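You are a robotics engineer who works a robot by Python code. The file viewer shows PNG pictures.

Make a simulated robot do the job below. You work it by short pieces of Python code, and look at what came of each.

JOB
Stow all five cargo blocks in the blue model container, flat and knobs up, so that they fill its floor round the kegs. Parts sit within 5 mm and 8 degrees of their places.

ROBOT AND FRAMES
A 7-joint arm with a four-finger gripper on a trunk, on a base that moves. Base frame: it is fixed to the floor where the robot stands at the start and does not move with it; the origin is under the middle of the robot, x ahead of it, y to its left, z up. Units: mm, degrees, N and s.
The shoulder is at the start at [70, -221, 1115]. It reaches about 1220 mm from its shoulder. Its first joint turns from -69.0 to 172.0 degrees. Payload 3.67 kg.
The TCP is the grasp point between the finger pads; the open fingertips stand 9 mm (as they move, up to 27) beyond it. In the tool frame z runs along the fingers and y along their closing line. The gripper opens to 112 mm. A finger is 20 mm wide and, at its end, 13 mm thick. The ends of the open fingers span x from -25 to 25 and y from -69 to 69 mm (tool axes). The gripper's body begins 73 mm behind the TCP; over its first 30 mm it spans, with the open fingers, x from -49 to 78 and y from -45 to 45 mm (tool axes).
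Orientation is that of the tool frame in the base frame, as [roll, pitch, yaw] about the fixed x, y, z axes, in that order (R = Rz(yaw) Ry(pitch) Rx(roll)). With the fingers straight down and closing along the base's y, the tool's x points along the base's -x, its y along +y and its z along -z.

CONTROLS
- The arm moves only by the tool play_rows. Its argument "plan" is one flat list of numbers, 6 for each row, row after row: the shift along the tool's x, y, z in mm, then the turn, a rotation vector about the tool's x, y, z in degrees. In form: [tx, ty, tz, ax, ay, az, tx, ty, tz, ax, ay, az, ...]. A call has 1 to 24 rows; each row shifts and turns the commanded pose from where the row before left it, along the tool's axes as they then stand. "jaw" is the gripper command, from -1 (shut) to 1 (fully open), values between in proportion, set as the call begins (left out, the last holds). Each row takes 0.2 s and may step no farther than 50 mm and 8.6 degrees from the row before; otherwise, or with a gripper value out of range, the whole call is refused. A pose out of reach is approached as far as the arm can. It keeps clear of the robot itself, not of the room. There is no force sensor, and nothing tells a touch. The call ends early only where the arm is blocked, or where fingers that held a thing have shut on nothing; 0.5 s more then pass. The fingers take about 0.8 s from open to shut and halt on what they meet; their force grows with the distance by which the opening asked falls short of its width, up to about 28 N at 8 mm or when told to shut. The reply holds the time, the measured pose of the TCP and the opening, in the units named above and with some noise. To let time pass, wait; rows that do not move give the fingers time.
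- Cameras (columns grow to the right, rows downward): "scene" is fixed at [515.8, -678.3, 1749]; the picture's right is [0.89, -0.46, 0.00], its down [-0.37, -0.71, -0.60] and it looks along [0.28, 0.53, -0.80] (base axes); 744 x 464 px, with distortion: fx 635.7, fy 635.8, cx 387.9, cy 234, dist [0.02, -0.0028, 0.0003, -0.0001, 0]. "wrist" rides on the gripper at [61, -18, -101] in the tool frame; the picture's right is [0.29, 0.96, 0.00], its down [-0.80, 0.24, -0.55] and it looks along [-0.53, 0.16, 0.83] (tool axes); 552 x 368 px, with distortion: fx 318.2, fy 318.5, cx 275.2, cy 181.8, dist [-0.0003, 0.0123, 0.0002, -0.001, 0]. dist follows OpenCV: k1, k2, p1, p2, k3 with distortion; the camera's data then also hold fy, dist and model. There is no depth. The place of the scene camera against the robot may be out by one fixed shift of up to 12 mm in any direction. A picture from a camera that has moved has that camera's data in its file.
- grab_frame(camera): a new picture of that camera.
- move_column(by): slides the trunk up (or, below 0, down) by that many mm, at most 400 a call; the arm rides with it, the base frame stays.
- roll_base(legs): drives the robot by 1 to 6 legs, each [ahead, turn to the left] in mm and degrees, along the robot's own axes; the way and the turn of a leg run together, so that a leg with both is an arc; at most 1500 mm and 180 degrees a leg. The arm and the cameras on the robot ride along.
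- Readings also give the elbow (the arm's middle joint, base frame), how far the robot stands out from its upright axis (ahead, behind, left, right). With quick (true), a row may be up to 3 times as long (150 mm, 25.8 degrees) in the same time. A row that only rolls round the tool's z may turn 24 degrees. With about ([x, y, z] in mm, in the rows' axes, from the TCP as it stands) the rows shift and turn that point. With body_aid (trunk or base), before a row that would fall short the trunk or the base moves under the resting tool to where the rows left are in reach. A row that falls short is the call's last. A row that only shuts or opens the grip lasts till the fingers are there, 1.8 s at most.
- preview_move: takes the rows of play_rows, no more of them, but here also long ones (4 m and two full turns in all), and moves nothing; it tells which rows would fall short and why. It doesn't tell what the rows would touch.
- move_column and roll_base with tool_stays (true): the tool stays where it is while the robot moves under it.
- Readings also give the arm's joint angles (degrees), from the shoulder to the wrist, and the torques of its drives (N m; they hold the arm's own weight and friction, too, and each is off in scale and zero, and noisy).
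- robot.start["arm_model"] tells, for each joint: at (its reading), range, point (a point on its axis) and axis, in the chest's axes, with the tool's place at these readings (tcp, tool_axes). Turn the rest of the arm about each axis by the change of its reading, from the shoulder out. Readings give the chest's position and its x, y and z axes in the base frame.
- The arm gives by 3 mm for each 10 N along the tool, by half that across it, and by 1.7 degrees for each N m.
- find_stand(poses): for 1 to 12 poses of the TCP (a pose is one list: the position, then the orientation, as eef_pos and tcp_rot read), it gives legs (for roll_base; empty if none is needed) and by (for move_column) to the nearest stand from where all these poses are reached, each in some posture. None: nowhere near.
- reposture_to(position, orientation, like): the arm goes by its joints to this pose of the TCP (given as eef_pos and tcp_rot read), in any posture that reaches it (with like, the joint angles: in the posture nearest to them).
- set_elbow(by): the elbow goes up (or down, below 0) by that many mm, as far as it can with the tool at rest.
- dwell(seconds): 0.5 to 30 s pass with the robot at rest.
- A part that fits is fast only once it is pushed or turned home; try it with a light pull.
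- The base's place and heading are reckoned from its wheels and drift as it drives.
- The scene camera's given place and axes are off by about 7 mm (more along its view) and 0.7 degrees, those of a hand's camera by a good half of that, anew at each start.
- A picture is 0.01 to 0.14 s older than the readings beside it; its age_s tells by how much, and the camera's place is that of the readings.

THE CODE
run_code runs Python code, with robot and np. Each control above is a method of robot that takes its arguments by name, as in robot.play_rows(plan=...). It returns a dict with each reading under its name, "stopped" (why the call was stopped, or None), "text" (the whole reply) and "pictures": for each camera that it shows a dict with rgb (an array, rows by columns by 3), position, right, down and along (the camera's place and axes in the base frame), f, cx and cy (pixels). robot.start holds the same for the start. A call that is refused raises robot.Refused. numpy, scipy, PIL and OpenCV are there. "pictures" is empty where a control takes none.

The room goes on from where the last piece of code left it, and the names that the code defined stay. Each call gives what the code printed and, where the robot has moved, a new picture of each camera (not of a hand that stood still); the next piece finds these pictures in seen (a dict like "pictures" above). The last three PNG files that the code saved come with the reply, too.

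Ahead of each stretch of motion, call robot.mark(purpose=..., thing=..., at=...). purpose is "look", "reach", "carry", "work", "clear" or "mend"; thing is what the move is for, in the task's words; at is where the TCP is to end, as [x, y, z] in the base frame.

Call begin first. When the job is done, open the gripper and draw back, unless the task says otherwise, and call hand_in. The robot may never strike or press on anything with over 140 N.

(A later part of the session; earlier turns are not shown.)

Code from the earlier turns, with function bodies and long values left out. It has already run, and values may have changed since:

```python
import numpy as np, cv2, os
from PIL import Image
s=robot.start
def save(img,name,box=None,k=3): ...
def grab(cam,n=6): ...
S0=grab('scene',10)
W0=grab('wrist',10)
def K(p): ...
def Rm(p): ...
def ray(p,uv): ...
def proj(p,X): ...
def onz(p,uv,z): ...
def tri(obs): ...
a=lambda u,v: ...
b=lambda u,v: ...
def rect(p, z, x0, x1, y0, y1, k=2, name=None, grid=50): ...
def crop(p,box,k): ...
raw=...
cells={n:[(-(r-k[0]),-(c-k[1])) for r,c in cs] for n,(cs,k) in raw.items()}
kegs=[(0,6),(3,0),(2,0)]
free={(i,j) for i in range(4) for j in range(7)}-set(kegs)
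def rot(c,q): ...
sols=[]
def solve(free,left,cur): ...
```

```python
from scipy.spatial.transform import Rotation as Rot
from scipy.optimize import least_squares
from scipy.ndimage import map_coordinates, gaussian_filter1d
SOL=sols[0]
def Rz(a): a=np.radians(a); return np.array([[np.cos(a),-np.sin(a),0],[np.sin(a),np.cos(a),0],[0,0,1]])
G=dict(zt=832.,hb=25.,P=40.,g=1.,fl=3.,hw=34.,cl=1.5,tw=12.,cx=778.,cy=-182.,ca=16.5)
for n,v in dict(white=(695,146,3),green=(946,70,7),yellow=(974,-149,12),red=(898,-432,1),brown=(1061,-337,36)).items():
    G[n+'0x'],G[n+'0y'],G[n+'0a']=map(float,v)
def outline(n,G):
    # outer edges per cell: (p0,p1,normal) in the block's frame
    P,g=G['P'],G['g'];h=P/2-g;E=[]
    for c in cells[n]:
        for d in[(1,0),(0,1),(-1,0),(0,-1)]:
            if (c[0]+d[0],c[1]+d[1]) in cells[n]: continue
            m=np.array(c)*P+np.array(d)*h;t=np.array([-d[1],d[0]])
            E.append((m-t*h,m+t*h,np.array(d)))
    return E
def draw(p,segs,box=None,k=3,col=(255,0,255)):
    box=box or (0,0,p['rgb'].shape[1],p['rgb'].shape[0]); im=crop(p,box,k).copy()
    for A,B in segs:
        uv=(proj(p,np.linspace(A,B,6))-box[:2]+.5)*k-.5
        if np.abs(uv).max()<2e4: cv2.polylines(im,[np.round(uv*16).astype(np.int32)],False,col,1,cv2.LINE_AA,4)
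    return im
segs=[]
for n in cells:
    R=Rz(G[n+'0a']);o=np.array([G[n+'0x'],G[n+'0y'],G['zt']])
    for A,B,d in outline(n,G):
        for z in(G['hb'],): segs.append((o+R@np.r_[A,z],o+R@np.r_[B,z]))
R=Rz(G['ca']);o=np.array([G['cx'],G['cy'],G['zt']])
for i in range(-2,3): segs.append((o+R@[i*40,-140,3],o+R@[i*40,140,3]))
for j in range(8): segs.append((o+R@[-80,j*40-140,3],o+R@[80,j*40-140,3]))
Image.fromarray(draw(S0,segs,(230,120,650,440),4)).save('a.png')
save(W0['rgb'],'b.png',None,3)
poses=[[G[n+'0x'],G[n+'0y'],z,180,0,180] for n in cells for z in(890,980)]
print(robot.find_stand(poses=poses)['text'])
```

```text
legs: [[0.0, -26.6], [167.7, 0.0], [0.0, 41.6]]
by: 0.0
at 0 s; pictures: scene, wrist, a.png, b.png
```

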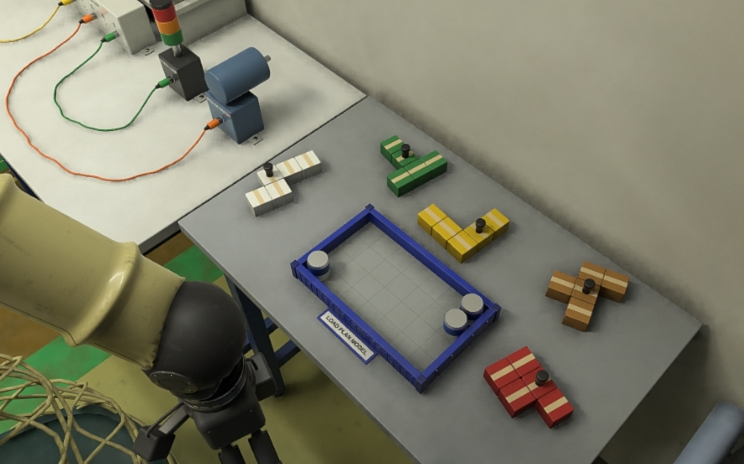

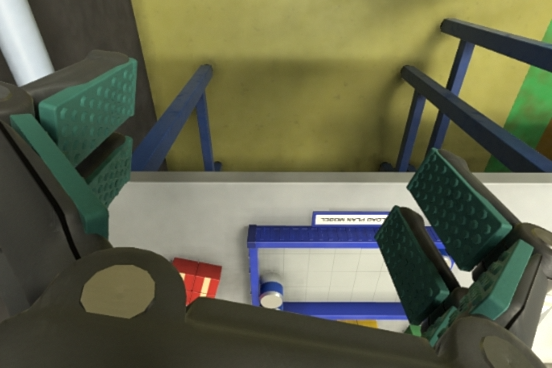

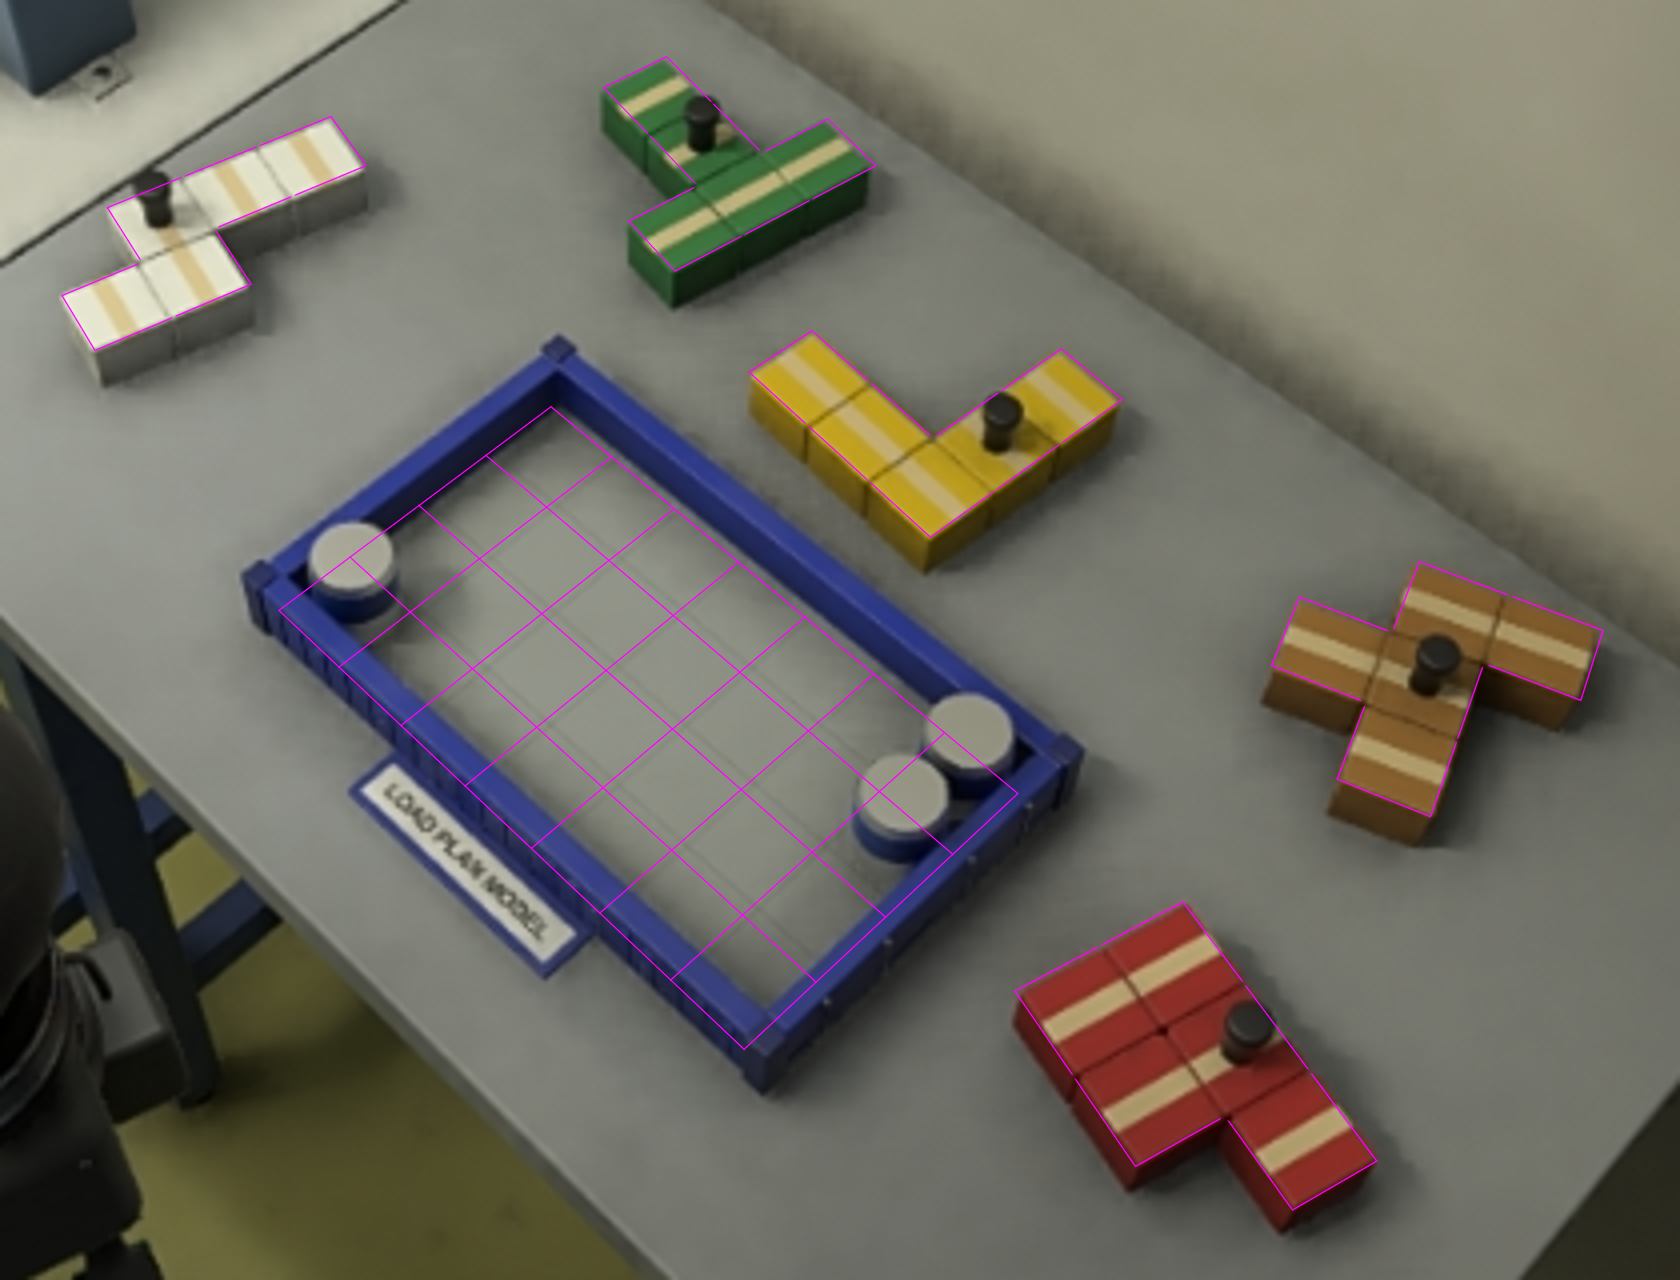

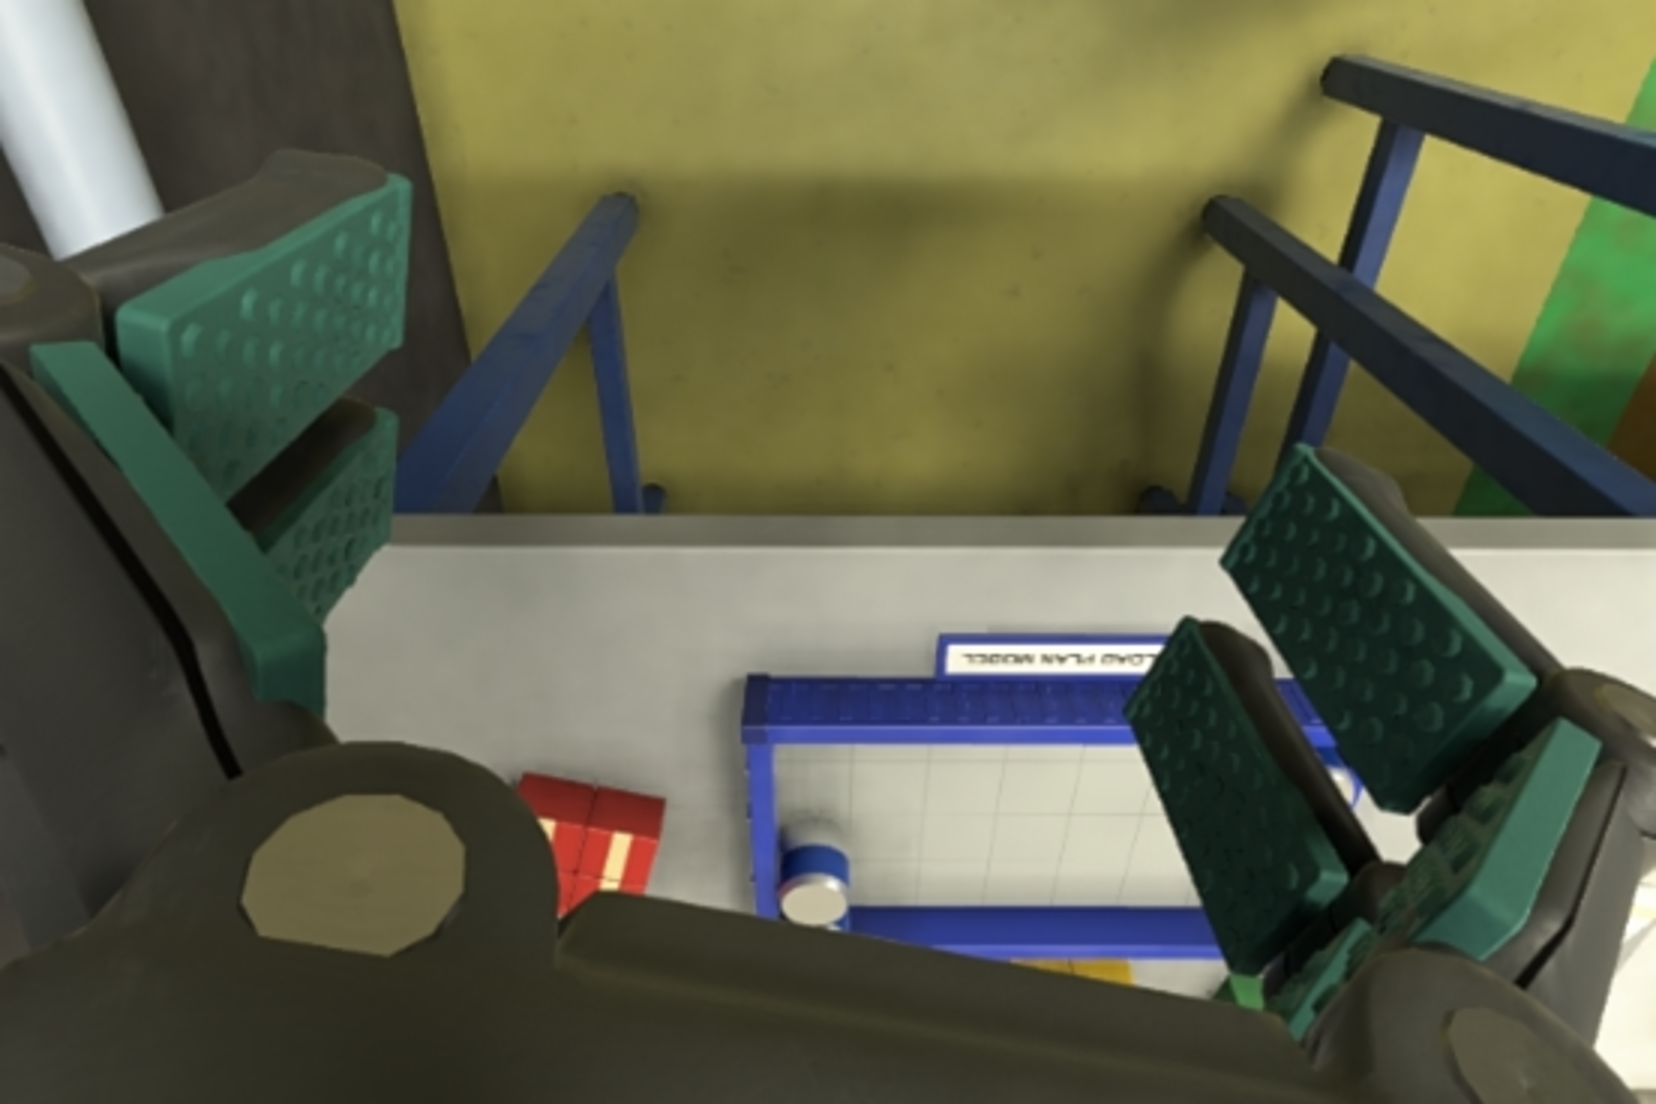

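```python
def Rof(rpy): return Rot.from_euler('xyz',rpy,degrees=True).as_matrix()
Rt=Rof(s['tcp_rot']);pt=np.array(s['eef_pos'])
w=s['pictures']['wrist']
WT=dict(w);WT['position']=Rt.T@(w['position']-pt)
for k in('right','down','along'):WT[k]=Rt.T@w[k]
print({k:WT[k] for k in('position','right','down','along')})
def ony(p,uv,y):
    d=ray(p,uv); return p['position']+d*((y-p['position'][1])/d[:,1])[:,None]
print(ony(WT,np.array([(408,182),(402,345),(394,415),(390,540),(168,325)])/3-.5,-56))
print(ony(WT,np.array([(1298,446),(1222,565),(1185,619),(1124,712),(1515,680),(1395,810)])/3-.5,56))
print('legs',onz(W0,np.array([(620,210),(1222,212),(1340,75)])/3-.5,0))
print('edge',onz(W0,np.array([(400,546),(1600,548)])/3-.5,832))
# knob tops
for n,uv in dict(white=(240+224/8,135+248/8),green=(370+(1005-720)/8,125+178/8),brown=(540+398/8,250+264/8),red=(480+(1262-760)/8,340+285/8),yellow=(280+1205/6,190+193/6)).items():
    uv=np.array(uv)-.5
    zs=np.arange(860,900,.25);e=[np.linalg.norm(proj(S0,[G[n+'0x'],G[n+'0y'],z])[0]-uv) for z in zs];print(n,zs[np.argmin(e)],min(e))
rs=[robot.grab_frame(camera='wrist') for _ in range(6)]
for r in rs: print(r.get('eef_pos'),r.get('tcp_rot'),r['pictures']['wrist']['position'],r['pictures']['wrist']['along']*100)
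print(rs[0]['text'])
```

```text
{'position': array([  61.6,  -17.1, -101.3]), 'right': array([ 0.29,  0.96, -0.  ]), 'down': array([-0.8 ,  0.24, -0.55]), 'along': array([-0.53,  0.16,  0.83])}
[[ 22.57 -56.    14.42]
 [  1.43 -56.    15.38]
 [ -8.11 -56.    13.83]
 [-29.52 -56.    14.95]
 [ 23.43 -56.   -33.77]]
[[ 24.96  56.     5.96]
 [  5.98  56.     5.87]
 [ -4.13  56.     6.33]
 [-23.21  56.     6.64]
 [ 25.59  56.   -38.71]
 [  8.36  56.   -38.76]]
legs [[ 790.2  -567.62    0.  ]
 [ 583.97  127.68    0.  ]
 [ 414.09  178.22    0.  ]]
edge [[ 707.81 -528.19  832.  ]
 [ 557.83  -23.94  832.  ]]
white 880.5 0.3013679422982103
green 880.0 0.769005193010998
brown 881.5 0.20517018059721653
red 882.0 0.702495736070029
yellow 879.5 0.08475190275878558
None None [ 432.2 -415.7 1181.1] [ 53.04  15.95 -83.26]
None None [ 432.2 -415.7 1181.1] [ 53.04  15.95 -83.26]
None None [ 432.2 -415.7 1181.1] [ 53.04  15.95 -83.26]
None None [ 432.2 -415.7 1181.1] [ 53.04  15.95 -83.26]
None None [ 432.2 -415.7 1181.1] [ 53.04  15.95 -83.26]
None None [ 432.2 -415.7 1181.1] [ 53.04  15.95 -83.26]
taken
at 0 s; pictures: none, as the robot has not moved
```

```python
segs=[]
for z in(0,300):
    t=np.radians(np.arange(0,361,10));C=np.c_[300*np.cos(t),300*np.sin(t),np.full(len(t),z)]
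    segs+=list(zip(C[:-1],C[1:]))
Image.fromarray(draw(S0,segs,(0,150,380,464),4)).save('a.png')
print(onz(S0,[(143,245),(180,220),(0,152),(366,96),(703,326)],832))
for ps in ([[1061,-337,z,180,0,180] for z in(890,960)],[[1011,-337,z,180,0,180] for z in(890,960)],[[971,-337,z,180,0,180] for z in(890,960)]):
    print(robot.find_stand(poses=ps)['text'])
```

```text
[[ 438.89  113.65  832.  ]
 [ 513.26  138.56  832.  ]
 [ 248.44  470.84  832.  ]
 [ 966.68  285.42  832.  ]
 [1201.97 -468.57  832.  ]]
legs: [[0.0, -33.7], [270.4, 0.0], [0.0, 33.7]]
by: 0.0
legs: [[0.0, -26.6], [167.7, 0.0], [0.0, 26.6]]
by: 0.0
legs: [[0.0, -26.6], [167.7, 0.0], [0.0, 26.6]]
by: 0.0
at 0 s; pictures: scene, wrist, a.png
```

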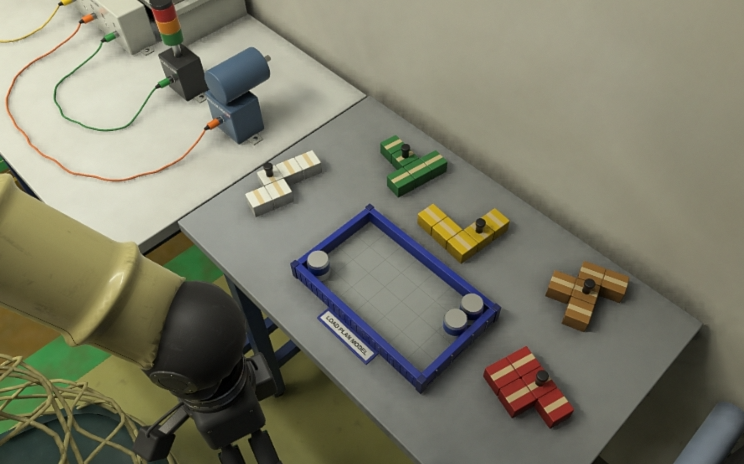

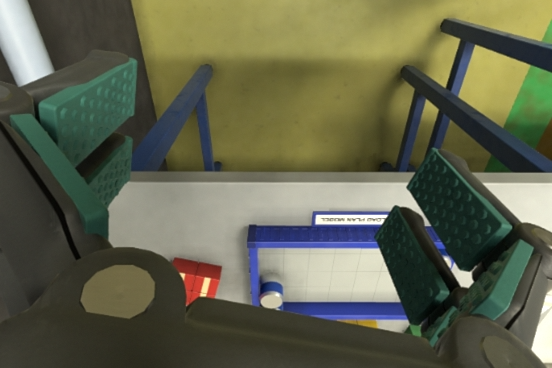

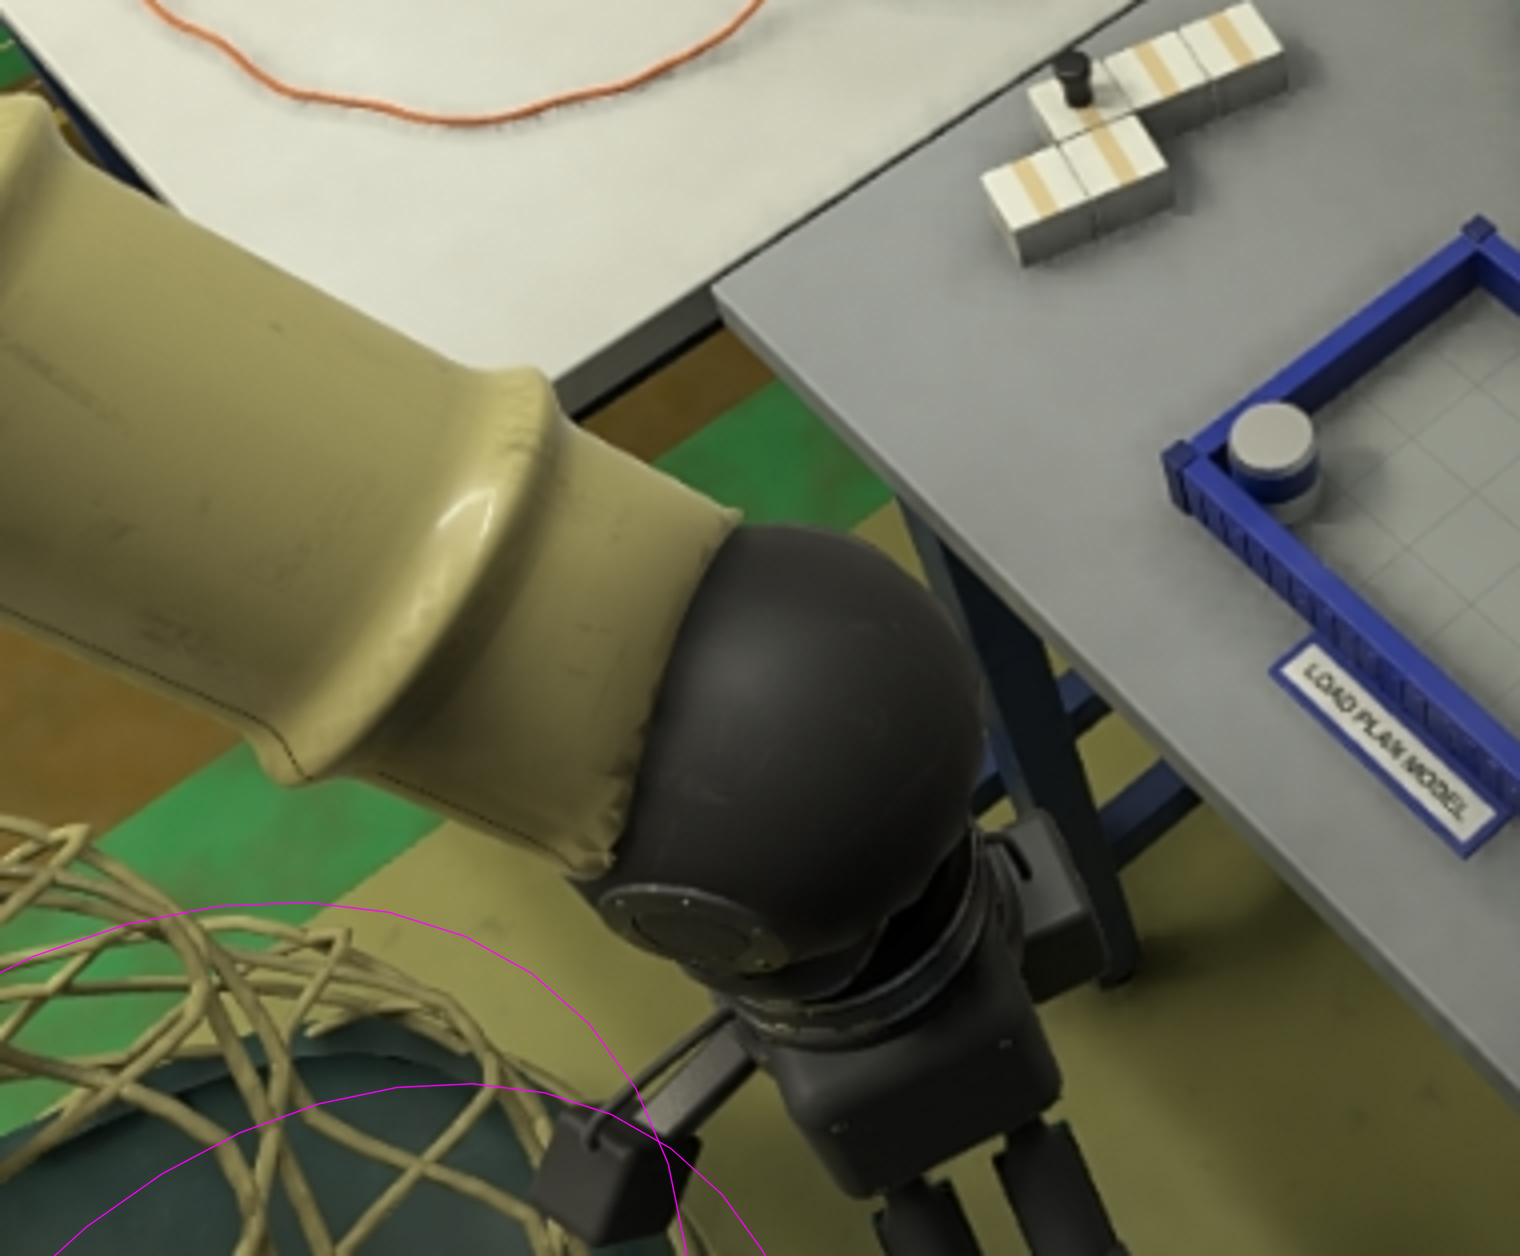

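```python
for tgt in [(900,-432,900),(940,-337,900),(980,-337,900),(1020,-337,900),(1061,-337,900),(946,70,900),(695,146,900)]:
    d=Rt.T@(np.array(tgt)-pt)
    print(tgt,robot.preview_move(plan=list(map(float,np.r_[d,0,0,0])))['text'])
```

```text
(900, -432, 900) every row is in reach
(940, -337, 900) every row is in reach
(980, -337, 900) every row is in reach
(1020, -337, 900) every row is in reach
(1061, -337, 900) every row is in reach
(946, 70, 900) every row is in reach
(695, 146, 900) every row is in reach
at 0 s; pictures: scene, wrist
```

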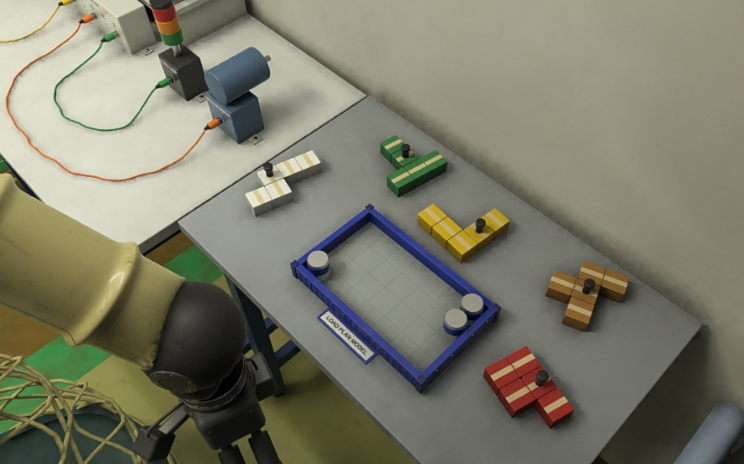

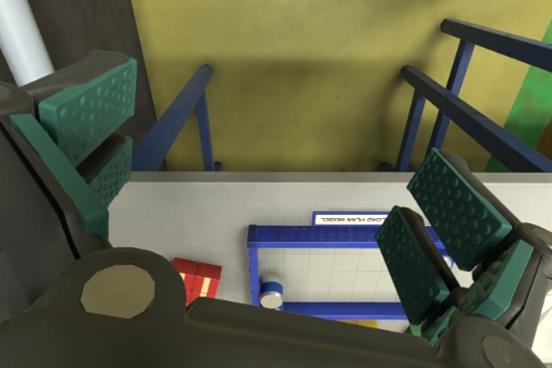

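```python
robot.mark(purpose='reach',thing='yellow cargo block',at=[640,-250,1080])
r=robot.roll_base(legs=[[60,15]])
print(r['text'])
S1=grab('scene',8);W1=grab('wrist',8);R1=r
save(W1['rgb'],'b.png',None,3)
```

```text
t: 1.6
eef_pos: [640.4, -248.9, 1080.7]
tcp_rot: [179.9, -0.1, -165.0]
width: 111.8
joint angles: [169.6, -5.0, -27.3, 129.3, 13.0, -44.4, -35.7]
joint torques: [14.69, -6.36, -2.69, -12.0, 0.32, -0.07, 0.12]
elbow: [301.1, -126.2, 1621.5]
trunk travel left (down, up): [-563.0, 277.0]
robot x, y, heading: [62.7, 10.2, 14.8]
stands out: [564.0, 280.0, 300.0, 476.0]
chest position: [61.0, 7.9, 1115.3]
chest axes: [[0.966, 0.2584, -0.0005], [-0.2584, 0.966, 0.0], [0.0005, 0.0001, 1.0]]
at 2 s; pictures: scene, wrist, b.png
```

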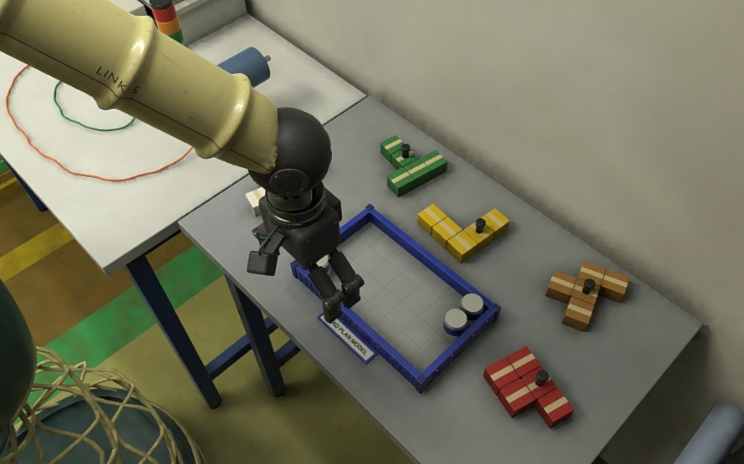

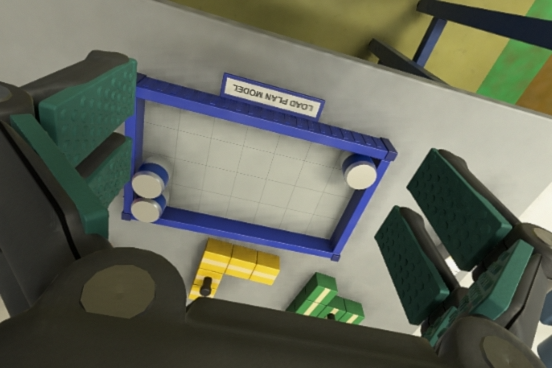

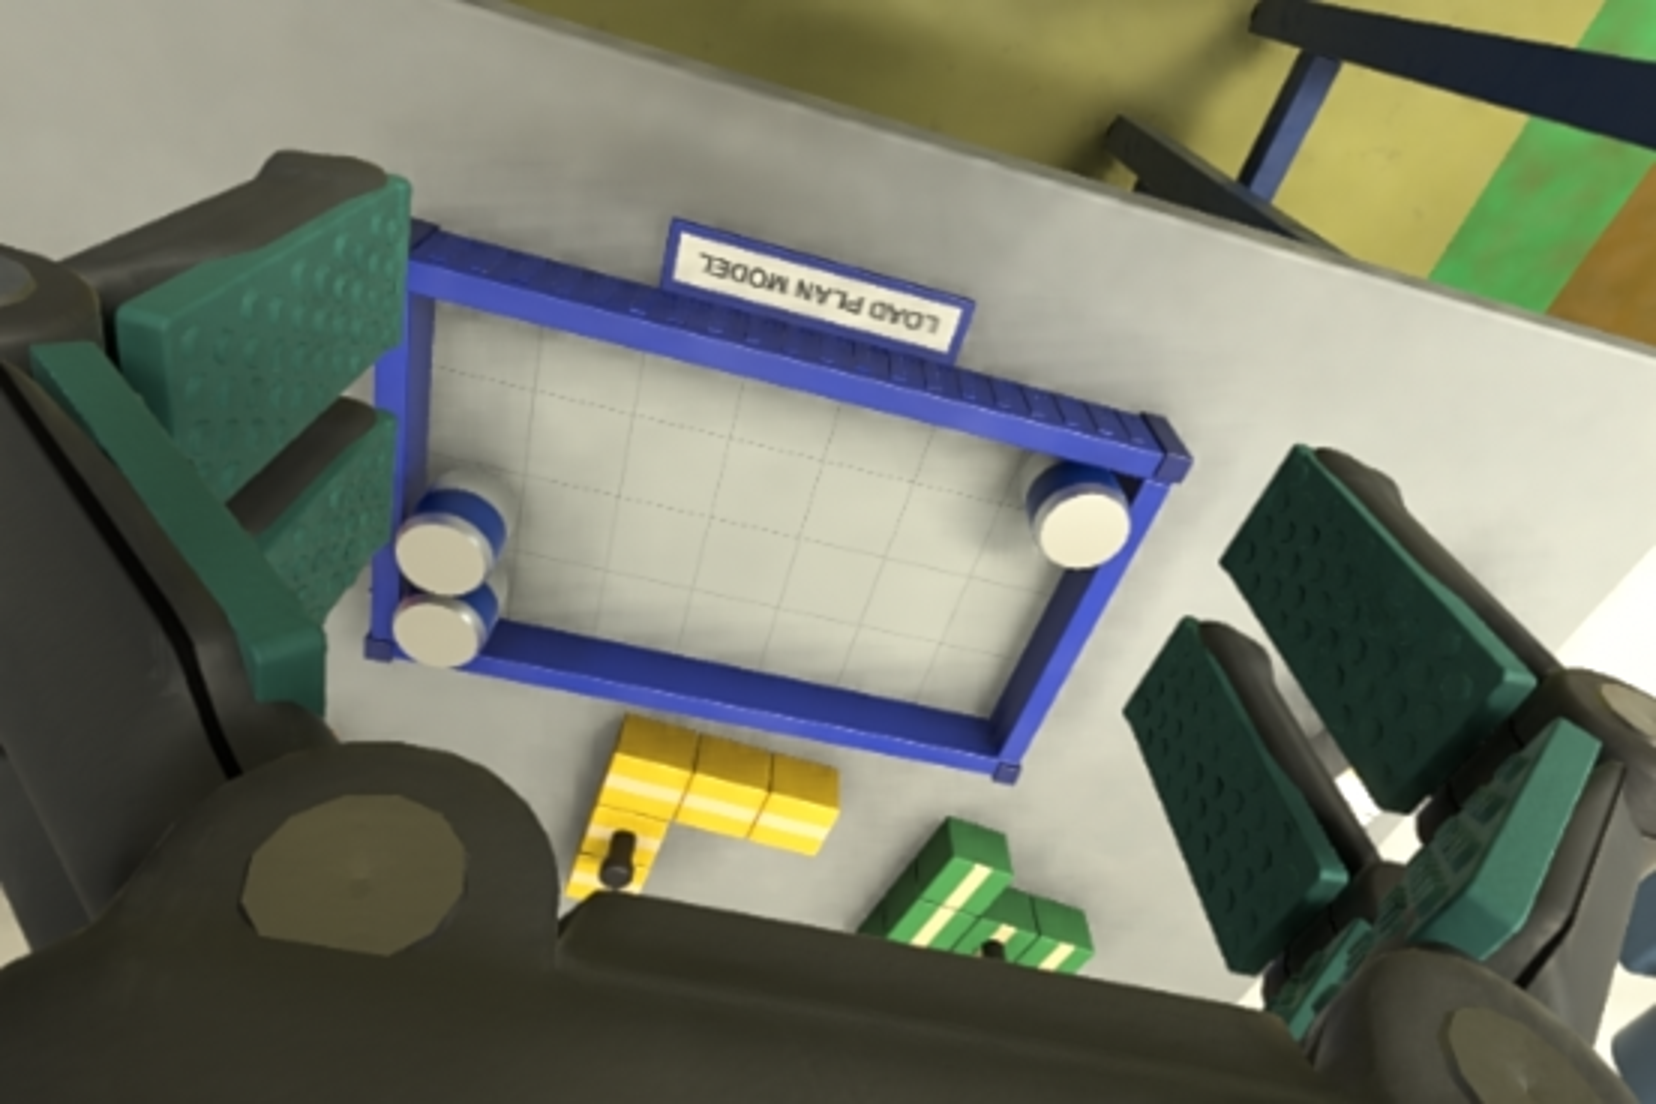

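```python
from scipy.spatial.transform import Slerp
def Rpsi(psi): return Rz(psi)@np.diag([-1.,1,-1])
def psi_of(R): return np.degrees(np.arctan2(-R[1,0],-R[0,0]))
cmd=[np.array(r['eef_pos']),Rpsi(15)]
LOG=[]
def rows_for(poses,start=None):
    p,R=start or cmd; rows=[]
    for q,Q in poses:
        rows.append(np.r_[R.T@(q-p),Rot.from_matrix(R.T@Q).as_rotvec(degrees=True)]);p,R=q,Q
    return np.array(rows)
def line(q,Q,start=None,step=40,astep=8.3,nmin=1):
    p,R=start or cmd;q=np.array(q,float)
    rv=Rot.from_matrix(R.T@Q).as_rotvec()
    n=int(max(nmin,np.ceil(np.linalg.norm(q-p)/step),np.ceil(np.degrees(np.linalg.norm(rv))/astep)))
    return [(p+(q-p)*t,R@Rot.from_rotvec(rv*t).as_matrix()) for t in np.arange(1,n+1)/n]
def play(poses,width=None,jaw=None):
    global last
    if width is not None: jaw=width/56-1
    for i in range(0,len(poses),24):
        ch=poses[i:i+24];kw={} if jaw is None else dict(jaw=float(jaw))
        last=robot.play_rows(plan=[float(x) for x in rows_for(ch).ravel()],**kw)
        cmd[0],cmd[1]=ch[-1]
        Rr=Rof(last['tcp_rot'])
        print('t',last['t'],'pos',last['eef_pos'],'err',np.array(last['eef_pos'])-cmd[0],'roterr',Rot.from_matrix(Rr@cmd[1].T).as_rotvec(degrees=True),'psi %.1f'%psi_of(Rr),'w',last['width'],'stopped',last['stopped'])
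        print('  q',last['joint angles'],'tau',last['joint torques'])
        LOG.append((cmd[0].copy(),cmd[1].copy(),{k:v for k,v in last.items() if k!='pictures'}))
        if last['stopped']: raise RuntimeError(last['text'])
    return last
V={'S0':S0,'S1':S1,'W1':W1}
W1['cmd']=(cmd[0].copy(),cmd[1].copy());W1['read']=(np.array(r['eef_pos']),Rof(r['tcp_rot']));W1['width']=r['width']
def snap(i):
    V['S%d'%i]=grab('scene',6);w=V['W%d'%i]=grab('wrist',6)
    w['cmd']=(cmd[0].copy(),cmd[1].copy());w['read']=(np.array(last['eef_pos']),Rof(last['tcp_rot']));w['width']=last['width']
    for k in('cmd','read'):
        p,R=w[k];print('   cam in',k,R.T@(w['position']-p),Rot.from_matrix(R.T@Rm(w).T@Rm(WT)).as_rotvec(degrees=True))
robot.mark(purpose='reach',thing='yellow cargo block',at=[974,-149,896])
play(line([810,-200,1020],Rpsi(56)));snap(2)
play(line([965,-152,950],Rpsi(102)),width=50);snap(3)
save(V['W2']['rgb'],'a.png',None,3);save(V['W3']['rgb'],'b.png',None,3)
```

```text
t 3.7 pos [810.0, -200.0, 1018.6] err [ 0.   0.  -1.4] roterr [-0.22  0.03 -0.2 ] psi 55.8 w 111.8 stopped None
  q [154.1, 6.5, -14.7, 109.6, 0.7, -43.7, -57.4] tau [24.42, -11.68, -0.08, -11.78, 0.27, 0.1, 0.16]
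   cam in cmd [ 60.4  -17.22 -99.8 ] [0.17 0.18 0.11]
   cam in read [  60.69  -17.6  -100.96] [ 0.07 -0.02 -0.09]
t 5.4 pos [965.5, -154.3, 950.2] err [ 0.5 -2.3  0.2] roterr [-0.12  0.08 -0.1 ] psi 101.9 w 49.6 stopped None
  q [136.2, 15.7, -0.7, 85.7, -14.1, -50.3, -89.4] tau [32.27, -12.71, 3.32, -12.88, 0.29, -0.1, 0.13]
   cam in cmd [  63.44  -17.59 -100.4 ] [-0.12 -0.14  0.05]
   cam in read [  61.23  -17.51 -100.12] [-0.02 -0.24 -0.05]
at 5 s; pictures: scene, wrist, a.png, b.png
```

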